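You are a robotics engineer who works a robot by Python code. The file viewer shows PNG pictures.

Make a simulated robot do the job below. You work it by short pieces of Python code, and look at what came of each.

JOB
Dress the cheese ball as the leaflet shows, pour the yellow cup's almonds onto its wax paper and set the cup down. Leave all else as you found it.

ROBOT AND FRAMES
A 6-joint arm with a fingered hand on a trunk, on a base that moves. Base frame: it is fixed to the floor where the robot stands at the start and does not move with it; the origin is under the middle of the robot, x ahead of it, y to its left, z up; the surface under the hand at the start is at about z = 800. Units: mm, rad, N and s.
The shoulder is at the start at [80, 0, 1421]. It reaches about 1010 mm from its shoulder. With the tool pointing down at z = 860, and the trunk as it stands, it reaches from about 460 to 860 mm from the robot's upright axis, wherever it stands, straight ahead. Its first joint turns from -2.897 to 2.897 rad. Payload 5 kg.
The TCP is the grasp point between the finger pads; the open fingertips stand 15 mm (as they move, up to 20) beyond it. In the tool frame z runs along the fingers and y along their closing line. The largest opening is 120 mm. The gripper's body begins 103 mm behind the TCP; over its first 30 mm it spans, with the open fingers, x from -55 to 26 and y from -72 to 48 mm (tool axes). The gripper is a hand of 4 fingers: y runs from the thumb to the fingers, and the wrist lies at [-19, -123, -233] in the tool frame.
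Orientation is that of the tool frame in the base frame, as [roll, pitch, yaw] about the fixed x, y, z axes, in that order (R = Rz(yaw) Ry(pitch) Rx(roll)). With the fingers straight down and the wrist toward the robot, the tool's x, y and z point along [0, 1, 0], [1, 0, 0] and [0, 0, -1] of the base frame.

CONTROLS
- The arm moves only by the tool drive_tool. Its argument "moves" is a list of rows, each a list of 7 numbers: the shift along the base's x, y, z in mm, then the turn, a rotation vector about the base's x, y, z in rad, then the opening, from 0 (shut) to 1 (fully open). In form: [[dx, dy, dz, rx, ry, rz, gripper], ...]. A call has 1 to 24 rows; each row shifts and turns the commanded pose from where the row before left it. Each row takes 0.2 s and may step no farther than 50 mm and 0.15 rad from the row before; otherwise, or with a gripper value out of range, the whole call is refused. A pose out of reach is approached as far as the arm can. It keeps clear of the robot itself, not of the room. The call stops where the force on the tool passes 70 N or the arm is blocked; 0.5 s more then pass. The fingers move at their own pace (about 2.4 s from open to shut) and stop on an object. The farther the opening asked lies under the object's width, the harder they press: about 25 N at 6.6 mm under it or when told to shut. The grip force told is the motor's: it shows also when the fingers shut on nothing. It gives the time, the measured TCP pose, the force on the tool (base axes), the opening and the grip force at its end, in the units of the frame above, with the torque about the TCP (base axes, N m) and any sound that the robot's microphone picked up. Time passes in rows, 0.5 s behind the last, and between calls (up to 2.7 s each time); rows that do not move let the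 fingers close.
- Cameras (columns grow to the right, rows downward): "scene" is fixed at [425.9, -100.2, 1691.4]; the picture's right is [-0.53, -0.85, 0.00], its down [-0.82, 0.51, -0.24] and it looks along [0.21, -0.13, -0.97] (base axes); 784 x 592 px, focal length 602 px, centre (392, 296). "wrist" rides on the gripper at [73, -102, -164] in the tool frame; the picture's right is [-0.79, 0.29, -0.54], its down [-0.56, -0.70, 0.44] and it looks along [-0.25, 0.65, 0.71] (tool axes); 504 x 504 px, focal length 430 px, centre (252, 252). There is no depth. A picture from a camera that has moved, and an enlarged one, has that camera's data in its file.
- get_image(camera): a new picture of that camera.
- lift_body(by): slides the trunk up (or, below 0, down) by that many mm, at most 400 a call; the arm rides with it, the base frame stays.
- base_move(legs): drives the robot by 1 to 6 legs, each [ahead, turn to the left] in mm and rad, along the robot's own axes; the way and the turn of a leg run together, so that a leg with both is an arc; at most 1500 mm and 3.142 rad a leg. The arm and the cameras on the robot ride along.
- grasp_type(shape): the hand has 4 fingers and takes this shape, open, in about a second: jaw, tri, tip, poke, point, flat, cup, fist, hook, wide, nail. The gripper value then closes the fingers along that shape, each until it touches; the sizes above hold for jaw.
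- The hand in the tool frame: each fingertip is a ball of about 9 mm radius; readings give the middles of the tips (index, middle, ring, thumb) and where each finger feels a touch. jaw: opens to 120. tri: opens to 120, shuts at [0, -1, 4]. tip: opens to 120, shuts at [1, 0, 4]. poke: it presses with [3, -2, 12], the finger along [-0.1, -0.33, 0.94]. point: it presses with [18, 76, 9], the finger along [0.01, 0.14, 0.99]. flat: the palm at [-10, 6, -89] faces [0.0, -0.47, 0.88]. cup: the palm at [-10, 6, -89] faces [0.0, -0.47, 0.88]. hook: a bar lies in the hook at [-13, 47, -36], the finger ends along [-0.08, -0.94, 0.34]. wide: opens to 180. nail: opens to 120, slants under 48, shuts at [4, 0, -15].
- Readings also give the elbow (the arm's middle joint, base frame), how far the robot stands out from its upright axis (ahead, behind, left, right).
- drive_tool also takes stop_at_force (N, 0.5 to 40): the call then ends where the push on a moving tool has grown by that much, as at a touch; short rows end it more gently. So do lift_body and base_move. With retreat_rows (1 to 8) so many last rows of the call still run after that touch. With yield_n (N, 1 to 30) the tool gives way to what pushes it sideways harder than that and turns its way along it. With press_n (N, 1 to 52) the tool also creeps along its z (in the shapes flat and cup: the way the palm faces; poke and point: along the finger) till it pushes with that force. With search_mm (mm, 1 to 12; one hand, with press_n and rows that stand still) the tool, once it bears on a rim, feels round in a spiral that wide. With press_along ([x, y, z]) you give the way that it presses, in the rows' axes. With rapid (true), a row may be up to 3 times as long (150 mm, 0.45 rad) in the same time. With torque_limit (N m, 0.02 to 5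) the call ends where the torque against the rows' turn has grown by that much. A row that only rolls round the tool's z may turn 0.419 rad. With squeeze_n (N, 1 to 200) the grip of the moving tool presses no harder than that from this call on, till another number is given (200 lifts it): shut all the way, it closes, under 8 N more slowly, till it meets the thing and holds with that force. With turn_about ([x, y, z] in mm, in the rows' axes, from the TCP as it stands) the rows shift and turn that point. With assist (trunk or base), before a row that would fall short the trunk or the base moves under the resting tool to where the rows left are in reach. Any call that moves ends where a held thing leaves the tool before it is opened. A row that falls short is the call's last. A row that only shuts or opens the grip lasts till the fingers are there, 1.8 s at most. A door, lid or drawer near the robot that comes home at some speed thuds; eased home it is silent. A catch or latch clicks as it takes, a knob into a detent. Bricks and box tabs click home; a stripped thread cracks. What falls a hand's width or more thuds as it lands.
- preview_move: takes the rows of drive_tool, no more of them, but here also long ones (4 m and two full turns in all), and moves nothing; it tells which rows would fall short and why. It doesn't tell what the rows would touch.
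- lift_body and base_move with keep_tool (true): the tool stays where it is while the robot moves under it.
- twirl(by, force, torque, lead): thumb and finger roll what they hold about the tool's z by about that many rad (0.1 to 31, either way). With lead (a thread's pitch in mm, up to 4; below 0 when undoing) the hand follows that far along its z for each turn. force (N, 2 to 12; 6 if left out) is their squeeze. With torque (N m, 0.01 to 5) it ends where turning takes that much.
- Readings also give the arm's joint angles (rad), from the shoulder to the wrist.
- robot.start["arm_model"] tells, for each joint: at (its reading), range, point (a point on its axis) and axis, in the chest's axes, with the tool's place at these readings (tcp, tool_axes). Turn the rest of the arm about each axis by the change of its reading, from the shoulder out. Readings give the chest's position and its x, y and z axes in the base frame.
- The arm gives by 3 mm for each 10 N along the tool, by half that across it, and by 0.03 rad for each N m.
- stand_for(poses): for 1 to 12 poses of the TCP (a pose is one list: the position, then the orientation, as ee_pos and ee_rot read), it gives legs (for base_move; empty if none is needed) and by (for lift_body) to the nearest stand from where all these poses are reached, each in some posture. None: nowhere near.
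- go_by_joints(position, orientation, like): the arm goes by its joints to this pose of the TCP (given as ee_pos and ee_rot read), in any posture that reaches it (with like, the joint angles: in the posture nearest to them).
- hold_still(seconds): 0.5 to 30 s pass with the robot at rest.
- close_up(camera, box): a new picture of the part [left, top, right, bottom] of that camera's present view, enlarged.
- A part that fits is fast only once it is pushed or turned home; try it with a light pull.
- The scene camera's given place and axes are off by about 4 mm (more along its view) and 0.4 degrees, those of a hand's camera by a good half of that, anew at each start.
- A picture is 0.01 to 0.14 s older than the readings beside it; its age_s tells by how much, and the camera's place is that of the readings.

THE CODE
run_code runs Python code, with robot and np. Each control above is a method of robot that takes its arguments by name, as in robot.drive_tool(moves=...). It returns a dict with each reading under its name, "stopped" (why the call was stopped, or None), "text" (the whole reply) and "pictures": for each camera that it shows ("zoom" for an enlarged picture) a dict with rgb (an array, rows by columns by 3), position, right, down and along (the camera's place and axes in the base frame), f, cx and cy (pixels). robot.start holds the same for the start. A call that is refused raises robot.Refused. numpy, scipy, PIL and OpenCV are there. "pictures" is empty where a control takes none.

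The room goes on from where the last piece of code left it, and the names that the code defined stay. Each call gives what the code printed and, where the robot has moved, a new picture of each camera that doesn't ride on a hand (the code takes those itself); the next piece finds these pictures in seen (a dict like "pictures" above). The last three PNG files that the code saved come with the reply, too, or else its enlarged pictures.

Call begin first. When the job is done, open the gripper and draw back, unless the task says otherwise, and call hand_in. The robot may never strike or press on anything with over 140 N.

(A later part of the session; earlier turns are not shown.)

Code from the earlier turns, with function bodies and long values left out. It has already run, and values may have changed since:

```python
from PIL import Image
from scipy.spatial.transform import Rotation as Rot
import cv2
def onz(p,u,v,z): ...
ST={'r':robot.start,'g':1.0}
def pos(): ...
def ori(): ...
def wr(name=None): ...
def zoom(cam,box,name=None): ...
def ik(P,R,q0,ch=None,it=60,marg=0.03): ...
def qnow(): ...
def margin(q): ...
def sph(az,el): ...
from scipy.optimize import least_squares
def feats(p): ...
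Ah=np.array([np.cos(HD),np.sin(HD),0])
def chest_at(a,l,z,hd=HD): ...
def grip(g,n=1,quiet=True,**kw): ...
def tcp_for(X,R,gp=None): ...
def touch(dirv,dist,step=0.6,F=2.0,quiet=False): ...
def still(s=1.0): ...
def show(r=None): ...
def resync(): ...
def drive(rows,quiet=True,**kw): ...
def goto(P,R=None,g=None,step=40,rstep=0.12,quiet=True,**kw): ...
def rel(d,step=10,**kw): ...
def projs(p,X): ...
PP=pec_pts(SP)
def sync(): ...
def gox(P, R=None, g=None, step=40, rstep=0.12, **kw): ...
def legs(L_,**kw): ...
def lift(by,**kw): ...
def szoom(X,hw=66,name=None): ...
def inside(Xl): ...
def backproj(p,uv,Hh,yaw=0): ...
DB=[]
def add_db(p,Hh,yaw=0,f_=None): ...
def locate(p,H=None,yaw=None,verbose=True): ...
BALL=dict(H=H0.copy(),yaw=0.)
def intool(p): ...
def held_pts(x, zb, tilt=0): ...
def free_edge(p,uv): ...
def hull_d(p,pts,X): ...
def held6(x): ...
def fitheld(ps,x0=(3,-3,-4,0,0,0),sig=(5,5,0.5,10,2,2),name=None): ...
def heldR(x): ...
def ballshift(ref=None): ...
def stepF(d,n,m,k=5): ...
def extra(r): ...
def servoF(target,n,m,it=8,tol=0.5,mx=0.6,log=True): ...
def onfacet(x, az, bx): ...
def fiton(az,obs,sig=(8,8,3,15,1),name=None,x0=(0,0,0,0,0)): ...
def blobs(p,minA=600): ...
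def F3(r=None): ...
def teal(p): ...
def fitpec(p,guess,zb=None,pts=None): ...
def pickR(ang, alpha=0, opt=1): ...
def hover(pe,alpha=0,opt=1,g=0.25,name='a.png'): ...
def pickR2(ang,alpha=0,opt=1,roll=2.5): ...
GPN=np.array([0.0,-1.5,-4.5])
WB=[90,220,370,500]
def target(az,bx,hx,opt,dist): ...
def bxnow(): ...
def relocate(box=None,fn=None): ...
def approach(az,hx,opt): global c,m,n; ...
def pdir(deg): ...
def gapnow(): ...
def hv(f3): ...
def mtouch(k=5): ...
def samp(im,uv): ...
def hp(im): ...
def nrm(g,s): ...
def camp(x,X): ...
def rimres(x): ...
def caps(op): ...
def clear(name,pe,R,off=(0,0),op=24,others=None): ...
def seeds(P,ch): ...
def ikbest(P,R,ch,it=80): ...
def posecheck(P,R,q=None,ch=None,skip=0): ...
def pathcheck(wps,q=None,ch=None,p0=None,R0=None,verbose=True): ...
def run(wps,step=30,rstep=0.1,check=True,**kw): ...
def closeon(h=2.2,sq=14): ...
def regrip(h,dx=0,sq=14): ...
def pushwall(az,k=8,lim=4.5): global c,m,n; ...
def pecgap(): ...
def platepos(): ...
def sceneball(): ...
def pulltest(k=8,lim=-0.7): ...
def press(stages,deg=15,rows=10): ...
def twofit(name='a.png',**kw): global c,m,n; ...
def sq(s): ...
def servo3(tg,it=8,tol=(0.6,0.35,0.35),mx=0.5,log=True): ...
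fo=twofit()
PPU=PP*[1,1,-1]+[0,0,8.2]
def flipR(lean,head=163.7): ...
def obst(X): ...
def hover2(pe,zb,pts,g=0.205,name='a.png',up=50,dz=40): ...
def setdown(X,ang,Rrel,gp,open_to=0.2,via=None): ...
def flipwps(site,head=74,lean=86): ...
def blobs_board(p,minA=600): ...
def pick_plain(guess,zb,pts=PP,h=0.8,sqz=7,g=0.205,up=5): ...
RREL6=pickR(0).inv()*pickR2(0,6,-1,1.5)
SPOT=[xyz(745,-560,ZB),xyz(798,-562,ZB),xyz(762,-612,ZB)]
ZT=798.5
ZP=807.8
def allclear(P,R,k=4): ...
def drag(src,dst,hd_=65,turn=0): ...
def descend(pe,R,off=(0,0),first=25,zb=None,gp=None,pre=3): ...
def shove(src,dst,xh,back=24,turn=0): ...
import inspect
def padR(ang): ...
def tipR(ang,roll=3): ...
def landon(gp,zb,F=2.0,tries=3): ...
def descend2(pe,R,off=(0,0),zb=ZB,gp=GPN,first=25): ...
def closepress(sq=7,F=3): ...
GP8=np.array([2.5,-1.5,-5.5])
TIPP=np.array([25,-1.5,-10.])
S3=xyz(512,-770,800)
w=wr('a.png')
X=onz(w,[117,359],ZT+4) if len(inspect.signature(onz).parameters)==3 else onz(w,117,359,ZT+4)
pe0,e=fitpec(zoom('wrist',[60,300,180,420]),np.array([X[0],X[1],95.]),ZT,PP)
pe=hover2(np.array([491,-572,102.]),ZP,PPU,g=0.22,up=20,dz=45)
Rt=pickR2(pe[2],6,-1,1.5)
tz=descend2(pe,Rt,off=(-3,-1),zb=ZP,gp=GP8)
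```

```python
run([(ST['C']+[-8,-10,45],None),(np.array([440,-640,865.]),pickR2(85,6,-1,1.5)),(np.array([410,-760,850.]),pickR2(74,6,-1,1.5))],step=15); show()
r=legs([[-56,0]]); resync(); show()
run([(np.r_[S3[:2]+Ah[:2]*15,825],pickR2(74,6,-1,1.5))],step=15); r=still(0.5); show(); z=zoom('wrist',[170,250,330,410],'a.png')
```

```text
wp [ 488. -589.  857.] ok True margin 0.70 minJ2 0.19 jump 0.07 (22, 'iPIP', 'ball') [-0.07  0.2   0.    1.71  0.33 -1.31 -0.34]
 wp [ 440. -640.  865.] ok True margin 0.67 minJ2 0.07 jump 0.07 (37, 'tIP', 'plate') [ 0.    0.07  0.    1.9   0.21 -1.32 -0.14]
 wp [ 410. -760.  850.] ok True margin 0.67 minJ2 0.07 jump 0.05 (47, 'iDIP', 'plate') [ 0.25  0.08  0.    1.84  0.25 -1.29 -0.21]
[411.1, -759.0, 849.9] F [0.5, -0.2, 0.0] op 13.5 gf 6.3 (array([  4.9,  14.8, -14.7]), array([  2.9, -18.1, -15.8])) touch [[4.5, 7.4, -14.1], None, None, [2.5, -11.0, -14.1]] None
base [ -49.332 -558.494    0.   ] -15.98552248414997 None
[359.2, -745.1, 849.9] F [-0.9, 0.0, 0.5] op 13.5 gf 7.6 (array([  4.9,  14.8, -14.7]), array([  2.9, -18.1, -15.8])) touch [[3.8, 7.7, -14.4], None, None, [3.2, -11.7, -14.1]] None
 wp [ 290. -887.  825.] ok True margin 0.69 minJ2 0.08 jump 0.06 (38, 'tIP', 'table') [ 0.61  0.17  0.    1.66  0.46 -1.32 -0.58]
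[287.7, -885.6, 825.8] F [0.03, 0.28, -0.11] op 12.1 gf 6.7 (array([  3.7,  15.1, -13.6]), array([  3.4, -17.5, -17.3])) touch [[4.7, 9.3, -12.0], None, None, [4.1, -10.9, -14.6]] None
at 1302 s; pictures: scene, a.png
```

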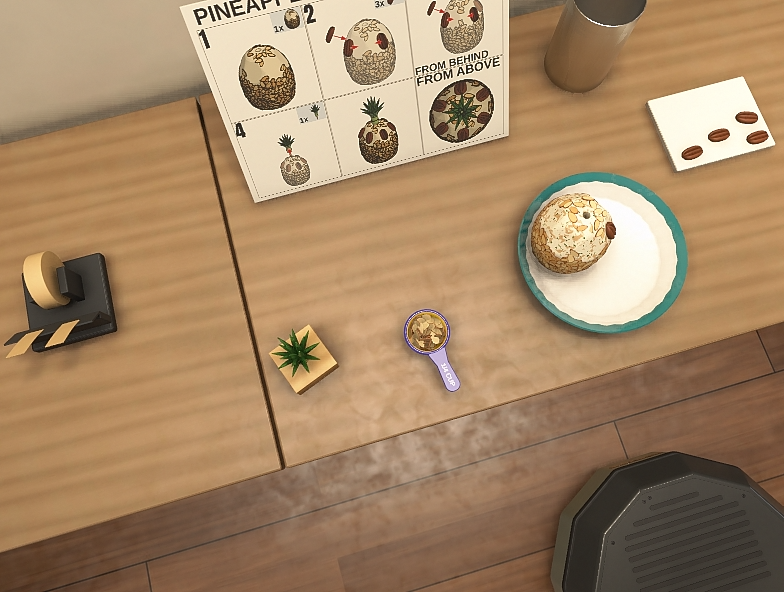

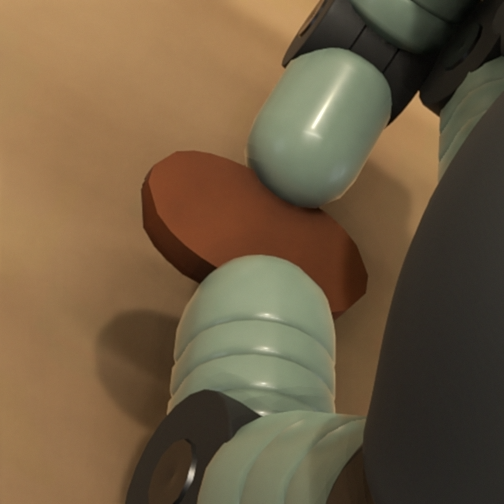

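```python
r=rel([0,0,-22],step=4); r=touch([0,0,-1],12,step=0.6,F=2,quiet=True); r=drive([[0,0,0,0,0,0,0.22]]*3); r=rel([0,0,14],step=4)
Xg=pos()+ori().apply([5,-1.5,-8]); pe=hover2(np.r_[Xg[:2],74],ZT,PPU,up=3,g=0.22)
Rt=pickR2(pe[2],8,-1,1.5); tz=descend2(pe,Rt,off=(-4,-1),zb=ZT,gp=GP8)
if tz<ZT+2.8:
    z1,z2=closeon(0.0,6); Image.fromarray(np.hstack([z1['rgb'],z2['rgb']])).save('a.png')
```

```text
clock:1306.0 | ee_pos:[289.6, -885.4, 800.2] | ee_rot:[3.111, -0.102, 1.295] | ft_force:[0.0, -1.1, 1.0] | moment:[0.03, 0.0, -0.01] | opening:11.0 | grip_force:7.4 | joint angles:[0.616, 0.161, 0.0, 1.588, 0.468, -1.25, -0.616] | elbow:[-60.3, -625.8, 1005.1] | STOP: stopped in row 12: the force on the tool changed by as much as was asked; the commanded pose now lies on the row's line, as far along as the tool got
    touch: [[0.9, 8.3, -7.5], -, -, [3.1, -10.1, -13.8]] / joints allow a turn about the tool's z of: [3.316, -1.92] / stopped in row 12: the force on the tool changed by as much as was asked; the commanded pose now lies on the row's line, as far along as the tool got
 wp [ 275. -902.  837.] ok True margin 0.67 minJ2 0.16 jump 0.05 (39, 'tIP', 'table') [ 0.61  0.16  0.    1.71  0.36 -1.34 -0.59]
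 wp [ 275. -902.  834.] ok True margin 0.68 minJ2 0.16 jump 0.01 (47, 'iDIP', 'table') [ 0.61  0.16  0.    1.71  0.36 -1.33 -0.6 ]
pecan [ 290.554 -880.503   71.493] 0.3418327625046551
clock:1318.1 | ee_pos:[288.5, -886.7, 793.5] | ee_rot:[3.116, -0.137, 1.248] | ft_force:[-0.4, 0.5, -0.4] | moment:[0.02, 0.02, 0.01] | opening:27.1 | grip_force:0.0 | joint angles:[0.62, 0.161, 0.0, 1.571, 0.471, -1.23, -0.572] | elbow:[-62.6, -626.3, 1002.3] | STOP: stopped in row 9: the force on the tool changed by as much as was asked; the commanded pose now lies on the row's line, as far along as the tool got
    joints allow a turn about the tool's z of: [3.142, -1.745] / stopped in row 9: the force on the tool changed by as much as was asked; the commanded pose now lies on the row's line, as far along as the tool got
[288.5, -886.7, 793.5] F [0.06, 0.12, 0.3] op 27.2 gf 0.1 (array([  3.6,  23.3, -15. ]), array([  3.4, -23.4, -17.2])) touch None None
clock:1320.5 | ee_pos:[288.4, -886.8, 793.9] | ee_rot:[3.115, -0.138, 1.247] | ft_force:[0.4, -0.2, 1.4] | moment:[0.0, 0.01, -0.02] | opening:26.8 | grip_force:0.1 | joint angles:[0.62, 0.161, 0.0, 1.571, 0.469, -1.232, -0.571] | elbow:[-64.0, -626.2, 1003.5] | STOP: stopped in row 5: the force on the tool changed by as much as was asked; the commanded pose now lies on the row's line, as far along as the tool got
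    touch: [-, -, -, [-1.4, -18.5, -6.8]] / joints allow a turn about the tool's z of: [3.142, -1.745] / stopped in row 5: the force on the tool changed by as much as was asked; the commanded pose now lies on the row's line, as far along as the tool got
[288.4, -886.6, 793.7] F [0.01, 0.39, 1.42] op 26.7 gf 0.1 (array([  3.6,  23.3, -15. ]), array([  3.4, -23.4, -17. ])) touch [None, None, None, [-3.5, -20.1, -6.5]] None
tool point z 799.4501868552102
[288.5, -886.8, 793.4] F [0.17, 0.01, 0.1] op 13.6 gf 7.0 (array([  5.3,  13.8, -14.9]), array([  2.8, -19.2, -16.9])) touch [[3.9, 7.5, -14.8], None, None, [4.2, -11.7, -15.3]] None
[288.5, -886.8, 793.5] F [0.08, -0.23, 0.97] op 13.4 gf 5.9 (array([  5.5,  15.4, -14.9]), array([  2.8, -19.2, -16.9])) touch [[3.8, 7.9, -14.6], None, None, [4.5, -11.7, -15.1]] None
[289.3, -888.4, 802.2] F [-0.09, -0.02, 0.29] op 13.3 gf 6.5 (array([  5.5,  15.4, -14.9]), array([  2.8, -19.2, -16.9])) touch [[4.0, 8.1, -13.5], None, None, [2.3, -11.0, -14.9]] None
at 1328 s; pictures: scene, a.png
```

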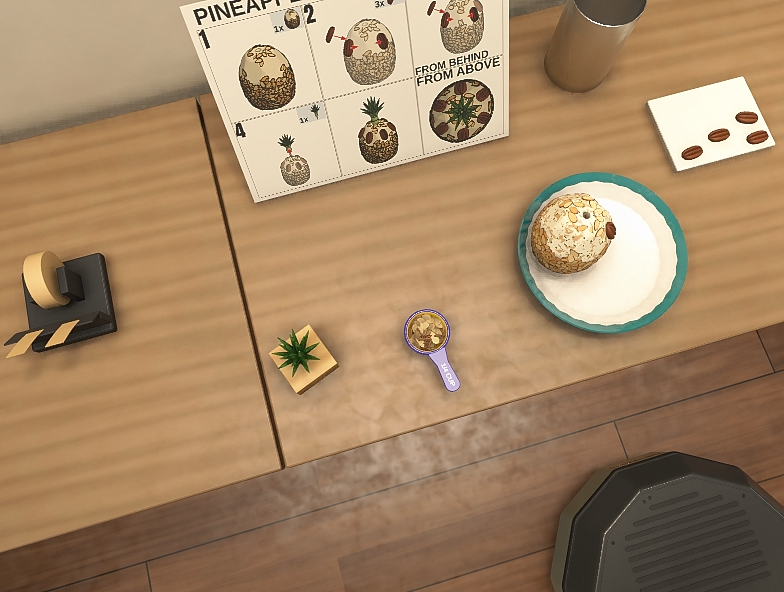

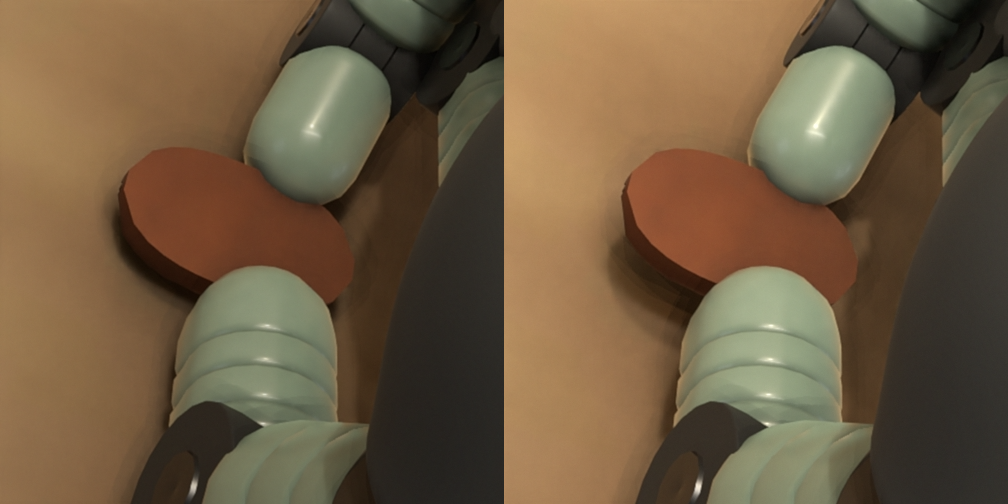

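```python
wps=flipwps(S3,lean=85); wps[0]=(ST['C']+[0,0,45],None)
run(wps,step=12,rstep=0.06); r=still(0.5); show()
r=touch([0,0,-1],14,step=0.6,F=1.8,quiet=True); r=still(0.5); show(); tip_=pos()+ori().apply(TIPP); print(tip_,posecheck(pos(),ori()))
assert r['opening']>6 and tip_[2]<804
u=sph(74,0)
r=drive([list(u*1.0+[0,0,-0.04*i])+[0,0,0,0] for i in range(11)],press_n=1.3,press_along=[0,0,-1]); show()
r=drive([[0,0,0,0,0,0,0.3]]*3); r=still(0.5); show()
run([(ST['C']+[0,0,60],None),(np.r_[S3[:2],885]-sph(74,0)*15,pickR(74))],step=15,rstep=0.08); r=still(0.5)
w=wr('a.png')
```

```text
wp [ 288. -887.  849.] ok True margin 0.64 minJ2 0.17 jump 0.06 (39, 'tIP', 'table') [ 0.62  0.18  0.    1.71  0.45 -1.37 -0.5 ]
 wp [ 269. -909.  882.] ok True margin 0.64 minJ2 0.07 jump 0.09 (68, 'tIP', 'table') [ 0.42  0.07  0.    1.93 -0.07 -1.24 -0.57]
 wp [ 273. -895.  884.] ok True margin 0.63 minJ2 -0.05 jump 0.15 (18, 'cam', 'table') [-0.01 -0.04  0.    1.52 -1.55 -0.93  0.11]
 wp [ 273. -895.  832.] ok True margin 1.07 minJ2 -0.03 jump 0.07 (10, 'cam', 'table') [-0.01 -0.    0.    1.32 -1.67 -0.94  0.31]
[274.5, -893.0, 831.0] F [0.36, -0.07, -0.14] op 12.7 gf 6.4 (array([  5.5,  15.4, -14.9]), array([  2.8, -19.2, -16.9])) touch [[4.3, 8.4, -14.5], None, None, [4.6, -11.0, -13.7]] None
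clock:1341.3 | ee_pos:[273.3, -894.1, 825.9] | ee_rot:[-3.125, 1.478, 1.31] | ft_force:[0.3, 0.5, 1.3] | moment:[0.02, -0.01, 0.0] | opening:12.7 | grip_force:6.2 | joint angles:[-0.016, -0.002, 0.0, 1.312, -1.67, -0.939, 0.323] | elbow:[-89.9, -554.3, 994.2] | STOP: stopped in row 11: the force on the tool changed by as much as was asked; the commanded pose now lies on the row's line, as far along as the tool got
    touch: [[3.8, 7.9, -14.3], -, -, [3.2, -10.8, -13.9]] / joints allow a turn about the tool's z of: [0.873, -2.269] / stopped in row 11: the force on the tool changed by as much as was asked; the commanded pose now lies on the row's line, as far along as the tool got
[273.3, -894.1, 825.9] F [0.06, -0.46, 1.07] op 12.7 gf 6.2 (array([  5.5,  15.4, -14.9]), array([  2.8, -19.2, -16.9])) touch [[4.1, 8.0, -13.5], None, None, [2.6, -11.3, -14.2]] None
[ 275.194 -881.877  801.936] (8, 'palm', 'table')
[276.5, -881.3, 822.8] F [0.2, 0.1, 1.4] op 11.0 gf 6.1 (array([  5.2,  14.5, -14.5]), array([  3.2, -17.3, -17.2])) touch [[3.3, 7.3, -10.9], None, None, [2.4, -10.7, -6.3]] None
[276.6, -881.3, 822.7] F [0.19, -0.21, 0.09] op 36.0 gf 0.0 (array([  3.2,  26.6, -14.4]), array([  2.5, -28.3, -16.3])) touch None None
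 wp [ 276. -882.  884.] ok True margin 1.04 minJ2 -0.04 jump 0.08 (12, 'cam', 'table') [-0.05 -0.04  0.    1.53 -1.54 -0.97  0.1 ]
 wp [ 271. -897.  885.] ok True margin 0.54 minJ2 -0.06 jump 0.15 (31, 'cam', 'table') [ 0.61  0.18  0.    1.84  0.35 -1.47 -0.54]
at 1353 s; pictures: scene, a.png
```

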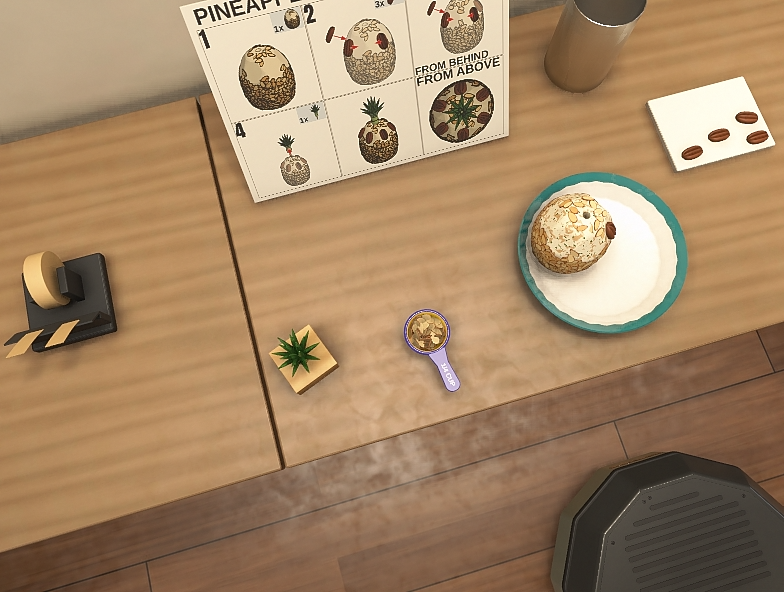

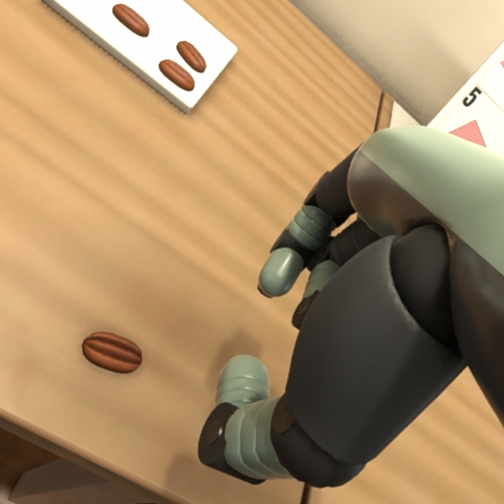

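```python
import time; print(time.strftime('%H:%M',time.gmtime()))
X=onz(w,[112,352],ZT+4)
pe0,e=fitpec(zoom('wrist',[55,295,175,415]),np.array([X[0],X[1],85.]),ZT,PP); print(pe0,e)
pe=hover2(pe0,ZT,PP,up=5,g=0.205); Rt=pickR2(pe[2],6,-1,1.5); tz=descend2(pe,Rt,zb=ZT,gp=GPN)
if tz<ZT+2.5:
    z1,z2=closeon(2.2,11); hx,e=fitheld([z2],x0=(0,-0.5,-2.4,-2,-7,1.5),name='b.png'); print(hx,e); Image.fromarray(np.hstack([z1['rgb'],z2['rgb']])).save('a.png')
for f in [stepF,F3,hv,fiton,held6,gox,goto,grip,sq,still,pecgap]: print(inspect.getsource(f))
```

```text
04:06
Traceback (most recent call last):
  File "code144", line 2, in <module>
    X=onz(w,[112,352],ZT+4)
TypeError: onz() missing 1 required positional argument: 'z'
at 1353 s; pictures: none, as the robot has not moved
```

```python
X=onz(w,112,352,ZT+4)
pe0,e=fitpec(zoom('wrist',[55,295,175,415]),np.array([X[0],X[1],85.]),ZT,PP); print(pe0,e)
pe=hover2(pe0,ZT,PP,up=5,g=0.205); Rt=pickR2(pe[2],6,-1,1.5); tz=descend2(pe,Rt,zb=ZT,gp=GPN)
if tz<ZT+2.5:
    z1,z2=closeon(2.2,11); hx,e=fitheld([z2],x0=(0,-0.5,-2.4,-2,-7,1.5),name='b.png'); print(hx,e); Image.fromarray(np.hstack([z1['rgb'],z2['rgb']])).save('a.png')
```

```text
[ 279.598 -859.679   83.614] 0.1711977016621104
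 wp [ 271. -881.  839.] ok True margin 0.57 minJ2 0.16 jump 0.10 (52, 'iDIP', 'table') [ 0.62  0.16  0.    1.73  0.45 -1.41 -0.75]
 wp [ 271. -881.  834.] ok True margin 0.61 minJ2 0.15 jump 0.01 (47, 'iDIP', 'table') [ 0.62  0.15  0.    1.72  0.45 -1.4  -0.76]
pecan [ 280.866 -859.97    81.933] 0.19074142248924297
clock:1363.2 | ee_pos:[282.5, -858.6, 794.0] | ee_rot:[3.113, -0.108, 1.43] | ft_force:[-0.7, 0.9, 0.6] | moment:[0.0, 0.03, 0.0] | opening:24.7 | grip_force:0.1 | joint angles:[0.613, 0.138, 0.0, 1.602, 0.531, -1.306, -0.74] | elbow:[-64.8, -619.7, 1001.9] | STOP: stopped in row 10: the force on the tool changed by as much as was asked; the commanded pose now lies on the row's line, as far along as the tool got
    touch: [-, -, -, [-2.0, -18.7, -7.2]] / joints allow a turn about the tool's z of: [2.618, -2.269] / stopped in row 10: the force on the tool changed by as much as was asked; the commanded pose now lies on the row's line, as far along as the tool got
[282.3, -858.6, 794.5] F [-0.34, 0.04, 0.92] op 24.7 gf 0.1 (array([  3.8,  22.1, -14.4]), array([  2.9, -22.4, -16. ])) touch [None, None, None, [-1.4, -15.3, -5.5]] None
clock:1365.9 | ee_pos:[282.4, -858.6, 794.2] | ee_rot:[3.114, -0.108, 1.429] | ft_force:[-0.4, 1.1, 1.8] | moment:[0.0, 0.02, -0.01] | opening:25.1 | grip_force:0.1 | joint angles:[0.613, 0.138, 0.0, 1.602, 0.529, -1.306, -0.74] | elbow:[-64.8, -619.7, 1001.9] | STOP: stopped in row 6: the force on the tool changed by as much as was asked; the commanded pose now lies on the row's line, as far along as the tool got
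    touch: [-, -, -, [-3.0, -18.0, -7.2]] / joints allow a turn about the tool's z of: [2.618, -2.269] / stopped in row 6: the force on the tool changed by as much as was asked; the commanded pose now lies on the row's line, as far along as the tool got
[282.4, -858.6, 794.4] F [0.43, -0.17, 1.77] op 25.0 gf 0.2 (array([  3.8,  22.1, -14.4]), array([  2.9, -22.1, -15.2])) touch [None, None, None, [-1.5, -16.1, -5.5]] None
tool point z 798.8309359271602
[281.8, -859.4, 795.5] F [-0.44, 0.11, 0.5] op 10.4 gf 6.5 (array([  5. ,  13.9, -14.2]), array([  2. , -18.6, -15.8])) touch [[-1.0, 6.0, -6.7], None, None, [-2.5, -12.2, -6.7]] None
[281.7, -859.5, 795.5] F [0.32, -0.24, 0.87] op 10.3 gf 11.8 (array([  5. ,  13.9, -14.2]), array([  2. , -18.6, -15.8])) touch [[0.2, 6.1, -7.1], None, None, [-1.8, -12.6, -7.1]] None
[281.2, -859.4, 804.8] F [0.17, 0.21, -0.26] op 9.4 gf 10.8 (array([  4.3,  12.4, -15.5]), array([  2.8, -18.9, -15.1])) touch [[0.9, 5.7, -7.1], None, None, [-0.6, -13.1, -6.5]] None
[ 10.718 -13.082 -23.557 -17.55   13.099  -6.135] 0.17
at 1374 s; pictures: scene, b.png, a.png
```

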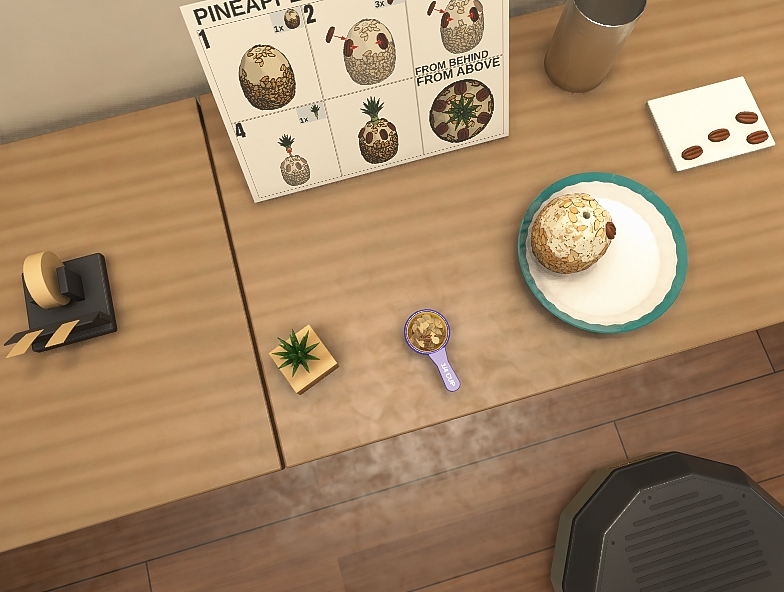

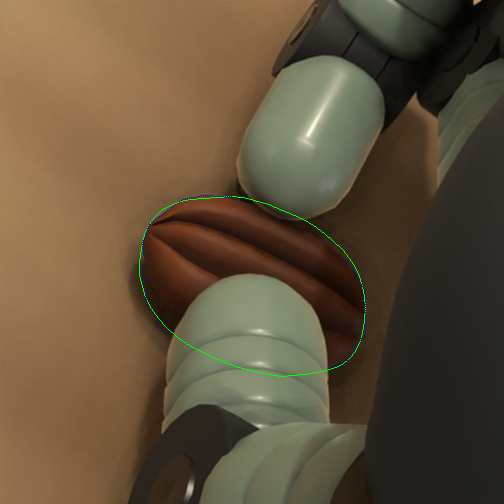

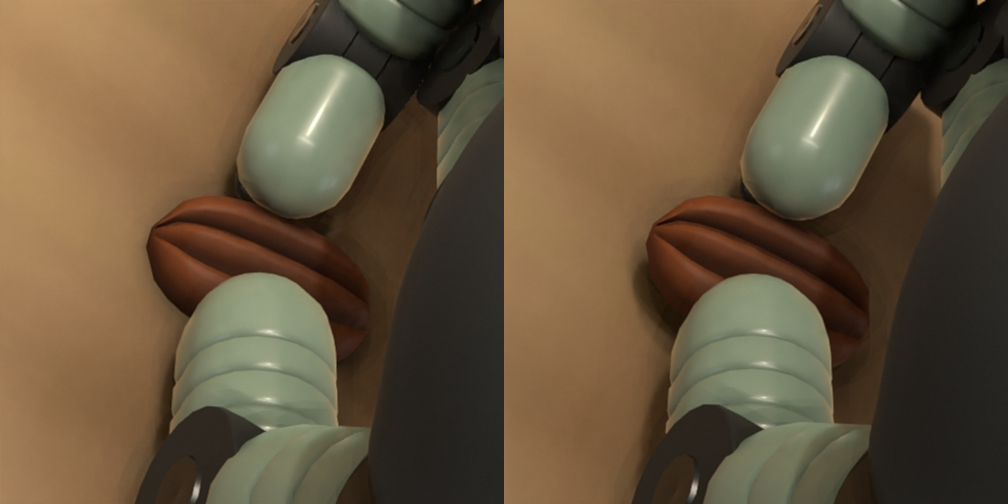

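```python
run([(ST['C']+[20,10,110],None)],step=20)
hx=np.array([0,-0.5,-2.4,-2,-7,1.5])
for a_ in (-20,5,40,65):
  for z_ in (1300,1400):
    ch=chest_at(a_,-557,z_); out=[]
    for H in (BALL['H'],np.array([555.5,-535,934])):
        P,R,c,n,m=target(163.7,np.r_[H,0],hx,-1,0); q,ok=ik(P,R,qnow(),ch,it=300); out.append((ok,round(margin(q),2),q.round(2)))
    print(a_,z_,out)
```

```text
wp [ 302. -849.  916.] ok True margin 0.43 minJ2 0.15 jump 0.06 (41, 'tIP', 'table') [ 0.56  0.22  0.    1.86  0.49 -1.58 -0.53]
-20 1300 [(True, 0.56, array([-0.29,  0.14,  0.  ,  2.  ,  0.48, -1.14, -1.56])), (True, 0.61, array([-0.17,  0.18,  0.  ,  1.96,  0.58, -1.19, -1.66]))]
-20 1400 [(True, 0.78, array([-0.29,  0.07,  0.  ,  1.79,  0.56, -0.89, -1.72])), (True, 0.82, array([-0.17,  0.1 ,  0.  ,  1.75,  0.68, -0.95, -1.85]))]
5 1300 [(True, 0.49, array([-0.31,  0.09,  0.  ,  2.07,  0.46, -1.15, -1.53])), (True, 0.53, array([-0.18,  0.12,  0.  ,  2.03,  0.57, -1.2 , -1.64]))]
5 1400 [(True, 0.71, array([-0.31,  0.01,  0.  ,  1.86,  0.54, -0.89, -1.7 ])), (True, 0.75, array([-0.18,  0.04,  0.  ,  1.82,  0.66, -0.96, -1.83]))]
40 1300 [(True, 0.4, array([-0.34,  0.01,  0.  ,  2.16,  0.42, -1.15, -1.5 ])), (True, 0.44, array([-0.19,  0.04,  0.  ,  2.13,  0.55, -1.2 , -1.62]))]
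40 1400 [(True, 0.62, array([-0.34, -0.07,  0.  ,  1.94,  0.51, -0.88, -1.66])), (True, 0.66, array([-0.19, -0.04,  0.  ,  1.91,  0.64, -0.96, -1.81]))]
65 1300 [(True, 0.34, array([-0.37, -0.04,  0.  ,  2.22,  0.4 , -1.15, -1.48])), (True, 0.37, array([-0.21, -0.01,  0.  ,  2.19,  0.54, -1.21, -1.6 ]))]
65 1400 [(True, 0.57, array([-0.37, -0.13,  0.  ,  2.  ,  0.48, -0.87, -1.63])), (True, 0.59, array([-0.21, -0.1 ,  0.  ,  1.97,  0.63, -0.95, -1.8 ]))]
at 1376 s; pictures: scene
```

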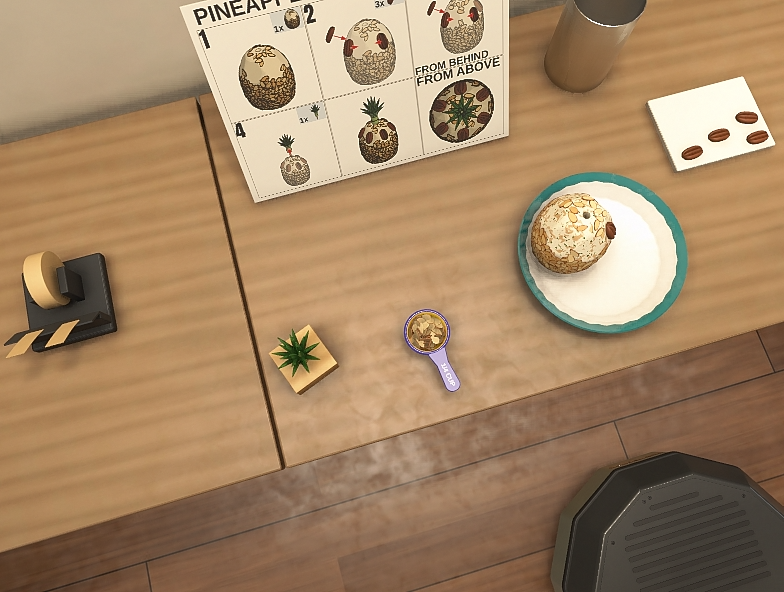

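```python
run([(np.array([445,-590,915.]),pickR2(80,6,-1,1.5))],step=25); r=still(0.5); show()
z2=zoom('wrist',[170,250,330,410]); hx,e=fitheld([z2],x0=(0,-0.5,-2.4,-2,-7,1.5),name='b.png'); print(hx,e)
AZ=163.7;OPT=-1
P,R,c,n,m=target(AZ,bxnow(),hx,OPT,30); P0=target(AZ,bxnow(),hx,OPT,0)[0]
wps=[(P+n*50+[0,0,10],R),(P,R),(P0,R)]; print(pathcheck(wps))
```

```text
wp [ 445. -590.  915.] ok True margin 0.45 minJ2 0.16 jump 0.06 (71, 'iDIP', 'ball') [-0.13  0.22  0.    1.86  0.07 -1.4   0.07]
[444.6, -591.0, 913.1] F [-0.04, 0.09, 0.02] op 8.2 gf 10.7 (array([  5.4,  13.3, -13.2]), array([  1.8, -17.6, -16.1])) touch [[-0.2, 7.8, -6.1], None, None, [0.9, -11.9, -6.2]] None
[ 0.179 -3.513 -2.375 26.19  -6.269 11.452] 0.2
 wp [ 442. -444.  954.] ok True margin 0.56 minJ2 0.14 jump 0.09 (36, 'iDIP', 'ball') [-0.32  0.17  0.    1.96  0.48 -1.45 -1.9 ]
 wp [ 483. -459.  919.] ok True margin 0.59 minJ2 0.19 jump 0.07 (34, 'tIP', 'ball') [-0.28  0.23  0.    1.76  0.51 -1.34 -1.99]
 wp [ 508. -467.  904.] ok True margin 0.69 minJ2 0.25 jump 0.06 (9, 'tIP', 'ball') [-0.27  0.28  0.    1.65  0.53 -1.3  -2.04]
True
at 1379 s; pictures: scene, b.png
```

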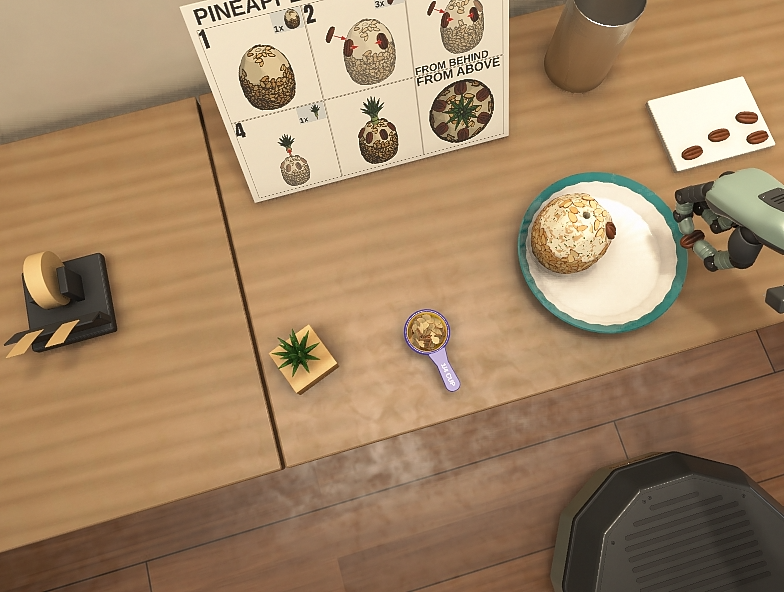

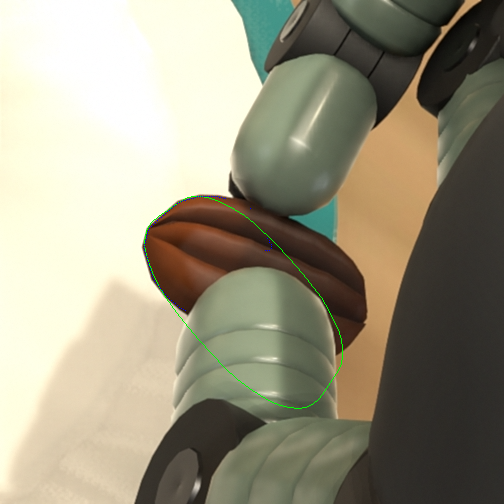

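```python
sq(9)
run([(np.array([468,-535,925.]),pickR2(80,6,-1,1.5))],step=15); r=still(0.5); show()
z2=zoom('wrist',[170,250,330,410]); hx,e=fitheld([z2],x0=(0,-0.5,-2.4,-2,-7,1.5),name='b.png'); print(hx,e)
```

```text
wp [ 468. -535.  925.] ok True margin 0.60 minJ2 0.23 jump 0.05 (28, 'iDIP', 'ball') [-0.26  0.27  0.    1.82 -0.01 -1.41  0.19]
[468.5, -536.3, 925.4] F [-0.18, -0.01, 0.25] op 8.6 gf 9.1 (array([  5.6,  12.5, -14.1]), array([  1.8, -19.1, -16. ])) touch [[-1.1, 7.1, -6.2], None, None, [-1.4, -12.1, -5.8]] None
[-0.512 -1.824 -2.497 12.638 -5.042 10.434] 0.14
at 1382 s; pictures: scene, b.png
```

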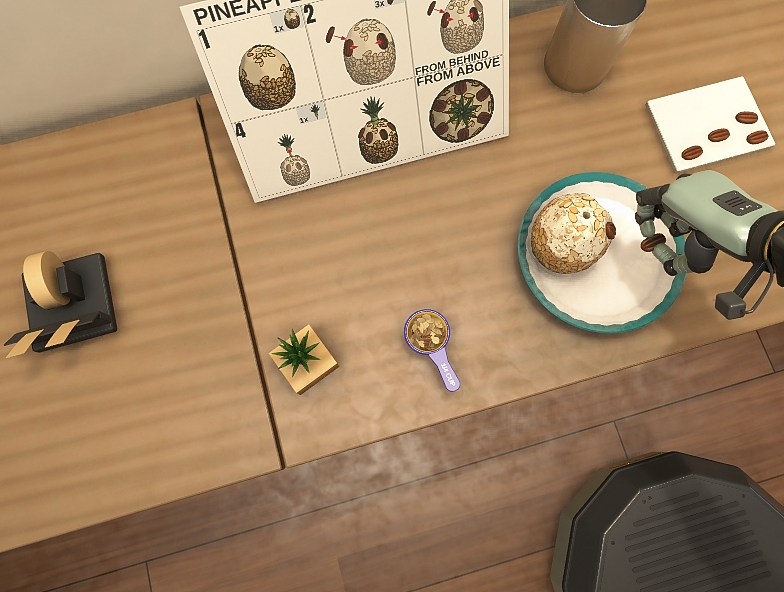

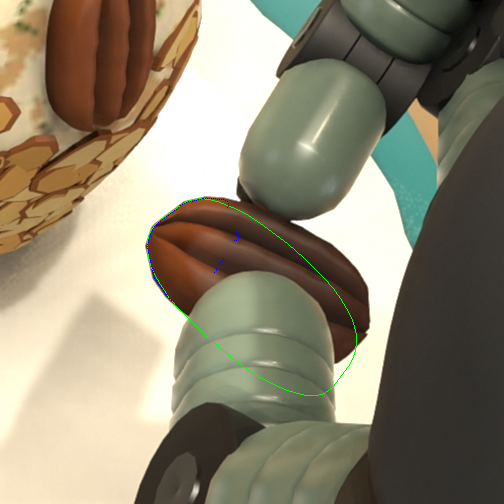

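```python
print([tuple(z2['rgb'][v,u]) for u,v in [(340,290),(345,345),(300,240),(360,300),(170,270),(430,300),(290,50),(240,190)]])
def pec_contour(p,uv,k=7):
    im=cv2.GaussianBlur(p['rgb'],(3,3),0).astype(float); r_,g_,b_=im[...,0],im[...,1],im[...,2]
    mk=((r_>1.22*g_)&(g_<120)&((r_-g_)>1.0*(g_-b_))&(r_>25)).astype(np.uint8)
    mk=cv2.morphologyEx(mk,cv2.MORPH_CLOSE,np.ones((3,3),np.uint8)); mk=cv2.morphologyEx(mk,cv2.MORPH_OPEN,cv2.getStructuringElement(cv2.MORPH_ELLIPSE,(k,k)))
    cs,_=cv2.findContours(mk,cv2.RETR_EXTERNAL,cv2.CHAIN_APPROX_NONE); cs=[c_ for c_ in cs if cv2.contourArea(c_)>400]
    c_=max(cs,key=lambda c_:cv2.pointPolygonTest(cv2.convexHull(c_),(float(uv[0]),float(uv[1])),True)); return c_[:,0,:]+0.5
def free_edge(p,uv):
    im=p['rgb'].astype(float); r_,g_,b_=im[...,0],im[...,1],im[...,2]
    c_=pec_contour(p,uv)
    fing=((g_>0.97*r_)&(r_<215)&(g_-b_<35)&(r_>0.6*g_))|((np.abs(r_-g_)<0.14*r_)&(r_<95))
    fing=cv2.morphologyEx(fing.astype(np.uint8),cv2.MORPH_OPEN,np.ones((5,5),np.uint8))
    fing=cv2.dilate(fing,np.ones((9,9),np.uint8))
    keep=fing[c_[:,1].astype(int),c_[:,0].astype(int)]==0
    h=cv2.convexHull(c_.astype(np.float32))
    dh=np.array([cv2.pointPolygonTest(h,(float(u),float(v)),True) for u,v in c_])
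    return c_[keep&(dh<2.5)][::2]
hx,e=fitheld([z2],x0=(0,-0.5,-2.4,-2,-7,1.5),name='b.png'); print(hx,e)
```

```text
[(np.uint8(69), np.uint8(45), np.uint8(30)), (np.uint8(71), np.uint8(44), np.uint8(34)), (np.uint8(96), np.uint8(74), np.uint8(61)), (np.uint8(47), np.uint8(30), np.uint8(23)), (np.uint8(108), np.uint8(55), np.uint8(27)), (np.uint8(55), np.uint8(51), np.uint8(45)), (np.uint8(99), np.uint8(83), np.uint8(65)), (np.uint8(50), np.uint8(44), np.uint8(34))]
[-0.94   1.108 -2.738 -3.623 -8.87   1.928] 0.11
at 1382 s; pictures: b.png
```

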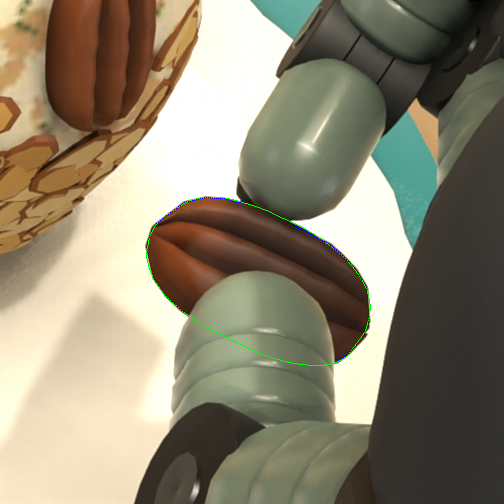

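```python
P,R,c,n,m=target(AZ,bxnow(),hx,OPT,30)
wps=[(np.array([440,-535,945.]),None),(P+n*50+[0,0,10],R),(P,R)]
run(wps,step=20,rstep=0.08); r=still(0.5); show(); print(WB)
z,x=relocate(fn='a.png')
```

```text
wp [ 440. -535.  945.] ok True margin 0.51 minJ2 0.23 jump 0.06 (40, 'iDIP', 'pec223') [-0.25  0.23  0.    1.94 -0.01 -1.49  0.18]
 wp [ 442. -449.  953.] ok True margin 0.54 minJ2 0.01 jump 0.12 (49, 'iDIP', 'ball') [-0.35  0.01  0.    2.01  0.42 -1.   -1.49]
 wp [ 483. -463.  918.] ok True margin 0.62 minJ2 0.03 jump 0.07 (40, 'iDIP', 'ball') [-0.31  0.08  0.    1.82  0.5  -0.91 -1.59]
[484.0, -464.6, 918.8] F [-0.07, 0.04, -0.17] op 9.4 gf 8.6 (array([  4.6,  13.8, -13.5]), array([  3. , -19.1, -16.1])) touch [[-0.1, 6.0, -6.4], None, None, [-1.6, -11.9, -6.5]] None
[90, 220, 370, 500]
locate [ 543.597 -479.61   932.446   -0.817] inliers 417 of 1886 med 0.31
at 1389 s; pictures: scene, a.png
```

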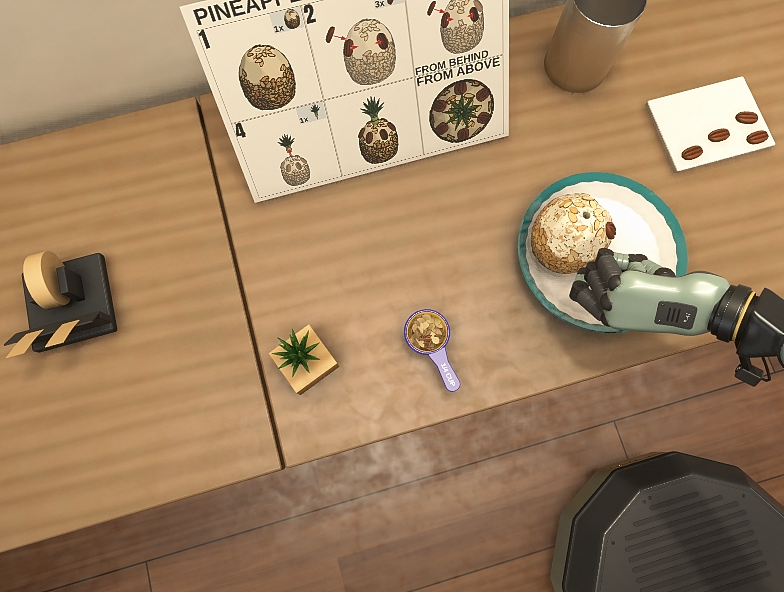

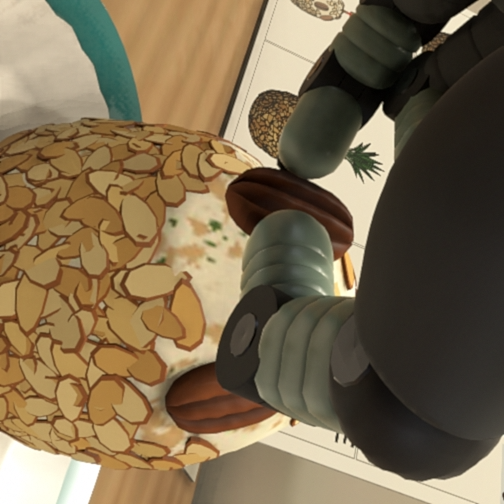

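```python
z,x=approach(AZ,hx,OPT); show()
fo,e=fiton(AZ,[(z,x)],sig=(8,8,0.7,15,1),name='a.png'); print(fo,e)
zs=szoom(c,50,'b.png')
```

```text
locate [ 543.822 -479.597  932.371   -0.836] inliers 402 of 1910 med 0.3
locate [ 547.743 -485.932  931.52    -9.162] inliers 75 of 1642 med 0.55
clock:1392.5 | ee_pos:[509.5, -466.7, 903.1] | ee_rot:[3.032, 0.892, 2.613] | ft_force:[-0.1, 0.7, 0.5] | moment:[0.0, -0.02, 0.0] | opening:8.9 | grip_force:8.7 | joint angles:[-0.349, 0.122, 0.0, 1.726, 0.351, -0.799, -1.449] | elbow:[-36.3, -537.1, 997.4] | STOP: stopped in row 4: the force on the tool changed by as much as was asked; the commanded pose now lies on the row's line, as far along as the tool got
    touch: [[0.2, 5.5, -5.6], -, -, [-2.4, -12.5, -5.9]] / joints allow a turn about the tool's z of: [0.524, -2.269] / stopped in row 4: the force on the tool changed by as much as was asked; the commanded pose now lies on the row's line, as far along as the tool got
clock:1393.8 | ee_pos:[509.3, -466.8, 903.0] | ee_rot:[3.032, 0.892, 2.613] | ft_force:[-0.8, -0.1, 0.7] | moment:[0.0, -0.01, 0.03] | opening:8.9 | grip_force:8.6 | joint angles:[-0.349, 0.122, 0.0, 1.726, 0.351, -0.801, -1.449] | elbow:[-37.8, -538.6, 1000.9] | STOP: stopped in row 2: the force on the tool changed by as much as was asked; the commanded pose now lies on the row's line, as far along as the tool got
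    touch: [[0.3, 5.6, -5.2], -, -, [-2.7, -12.2, -6.4]] / joints allow a turn about the tool's z of: [0.524, -2.269] / stopped in row 2: the force on the tool changed by as much as was asked; the commanded pose now lies on the row's line, as far along as the tool got
[ 1.06  0.   -0.13]
locate [ 897.456 -456.491  778.116   -1.913] inliers 1 of 1505 med 0.59
Traceback (most recent call last):
  File "code151", line 1, in <module>
    z,x=approach(AZ,hx,OPT); show()
        ~~~~~~~~^^^^^^^^^^^
  File "code50", line 14, in approach
    z,x=relocate(); c,n,m=facet(az+x[3],x[:3]); d=pos()+ori().apply(hx[:3])-c; print('off n,m,t',d@n,d@m,d@np.cross(n,m)); return z,x
        ~~~~~~~~^^
  File "code50", line 8, in relocate
    z=zoom('wrist',box or WB,fn); x,ni=locate(z); assert ni>40; sync(); BALL['H']=x[:3].copy(); BALL['yaw']=x[3]; return z,x
                                                         ^^^^^
AssertionError
at 1395 s; pictures: scene, 1568_zoom.png, 1571_zoom.png, 1576_zoom.png
```

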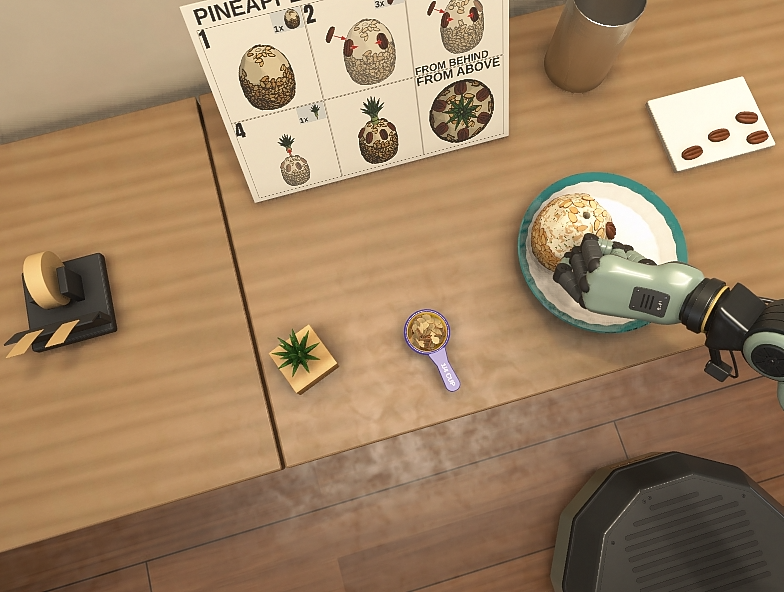

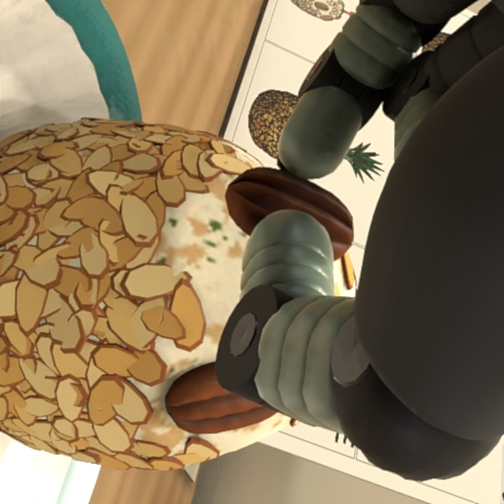

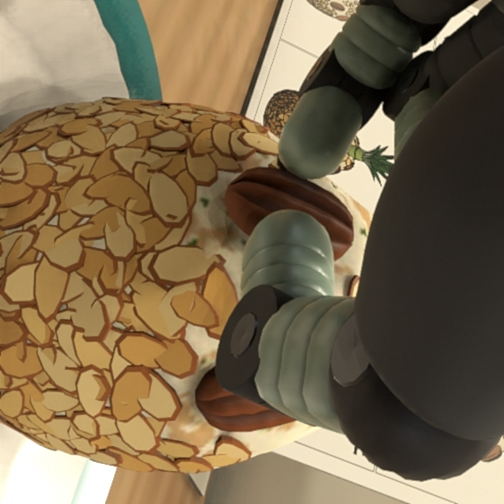

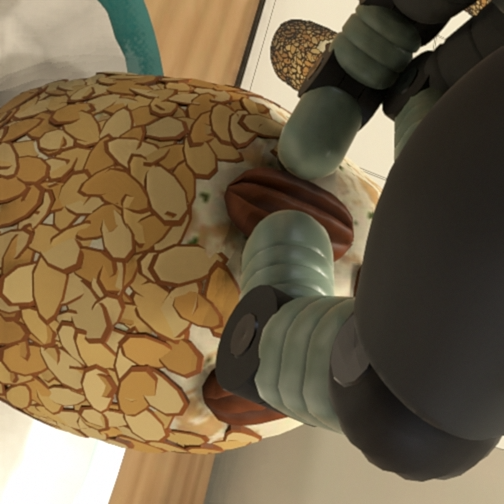

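```python
r=rel(n*7,step=1.5); r=still(0.5); show()
BALL['H']=np.array([543.7,-479.6,932.4]); BALL['yaw']=-0.8
print(len(DB),[len(d[0]) for d in DB])
def locate(p,H=None,yaw=None,verbose=True,gate=10):
    H=BALL['H'] if H is None else H; yaw=BALL['yaw'] if yaw is None else yaw
    uv,d=feats(p); U=[];Xs=[]; bf=cv2.BFMatcher()
    for X,dd in DB:
        for a,b in bf.knnMatch(d,dd,k=2):
            if a.distance<0.8*b.distance: U.append(uv[a.queryIdx]);Xs.append(X[a.trainIdx])
    U=np.array(U);Xs=np.array(Xs); sc=np.linalg.norm(H-p['position'])/p['f']
    res=lambda x,s:(projs(p,Rot.from_euler('z',x[3],degrees=True).apply(Xs[s])+x[:3])-U[s])*sc
    def f(x,s): return np.r_[res(x,s).ravel(),(x[2]-H[2])*0.3,(x[3]-yaw)*0.05]
    x=np.r_[H,yaw]; al_=np.ones(len(U),bool); e=res(x,al_); g=np.linalg.norm(e,axis=1)<gate
    if g.sum()<8: print('locate: no matches'); return x,0
    eg=e[g]; cnt=(np.linalg.norm(eg[:,None]-eg[None],axis=2)<1.5).sum(1); e0=eg[cnt.argmax()]
    s=np.linalg.norm(e-e0,axis=1)<3.0
    for fs,th in ((1.0,2.0),(0.5,1.2),(0.4,1.0)):
        x=least_squares(f,x,args=(s,),loss='cauchy',f_scale=fs).x; e=np.linalg.norm(res(x,al_),axis=1); s=e<th
    if verbose: print('locate',x.round(1),'inliers',s.sum(),'of',g.sum(),'med',np.median(e[s]).round(2) if s.any() else None)
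    return x,s.sum()
z=zoom('wrist',WB,'a.png'); x,ni=locate(z)
```

```text
[503.2, -464.2, 905.2] F [0.03, -0.32, -0.12] op 8.8 gf 9.2 (array([  5.3,  11.6, -13.8]), array([  3. , -19.1, -16.1])) touch [[-0.2, 6.8, -5.7], None, None, [-2.1, -11.8, -5.9]] None
9 [1495, 2170, 2615, 2471, 2388, 1655, 1833, 2607, 2672]
locate [ 544.6 -478.5  934.7   -0.9] inliers 294 of 386 med 0.41
at 1396 s; pictures: scene, a.png
```

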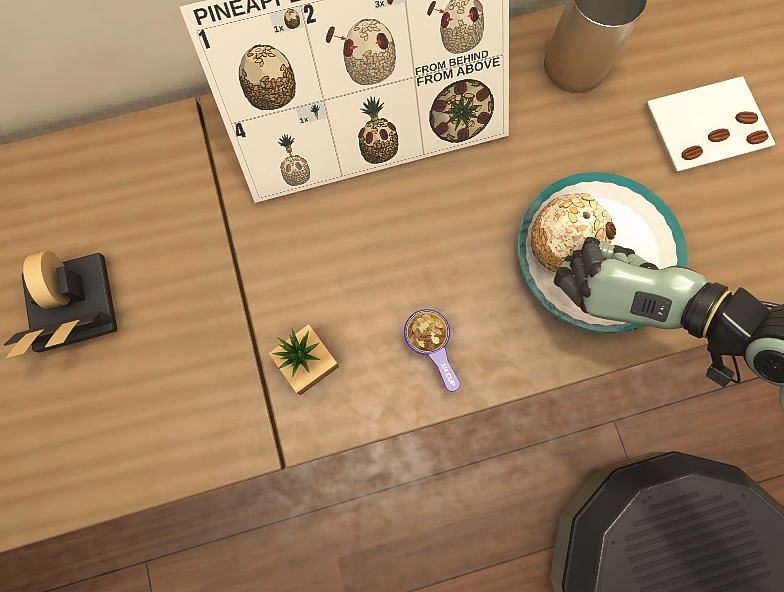

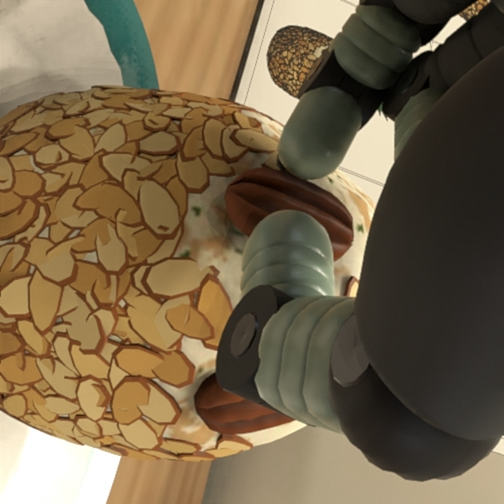

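```python
z,x=approach(AZ,hx,OPT); show()
fo,e=fiton(AZ,[(z,x)],sig=(8,8,0.7,15,1),name='a.png'); print(fo,e)
zs=szoom(c,50,'b.png')
```

```text
locate [ 544.6 -478.4  934.6   -0.7] inliers 292 of 383 med 0.43
locate [ 544.9 -478.6  934.3   -0.3] inliers 221 of 305 med 0.39
clock:1402.5 | ee_pos:[508.4, -471.6, 903.6] | ee_rot:[3.036, 0.893, 2.765] | ft_force:[-1.5, -1.5, 1.1] | moment:[-0.02, 0.0, -0.07] | opening:9.4 | grip_force:9.3 | joint angles:[-0.271, 0.143, 0.0, 1.703, 0.586, -0.901, -1.709] | elbow:[-31.1, -546.3, 1002.3] | STOP: stopped in row 13: the force on the tool changed by as much as was asked; the commanded pose now lies on the row's line, as far along as the tool got
    touch: [[0.2, 5.9, -5.8], -, -, [-1.0, -12.2, -6.5]] / joints allow a turn about the tool's z of: [0.698, -2.094] / stopped in row 13: the force on the tool changed by as much as was asked; the commanded pose now lies on the row's line, as far along as the tool got
[ 1.37 -0.33  0.11]
locate [ 544.  -478.6  933.8   -0. ] inliers 206 of 290 med 0.43
off n,m,t 0.5148532423452096 1.6194761099107138 -1.2697851120484736
[507.2, -470.1, 904.9] F [-1.26, 0.49, 0.4] op 9.3 gf 9.1 (array([  5.2,  12.2, -14.4]), array([  4.1, -18.7, -16.7])) touch [[-1.2, 5.9, -7.3], None, None, [-0.4, -13.1, -6.1]] None
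[-0.4 -4.7  2.5 -2.5  0. ] 0.12
at 1403 s; pictures: scene, a.png, b.png
```

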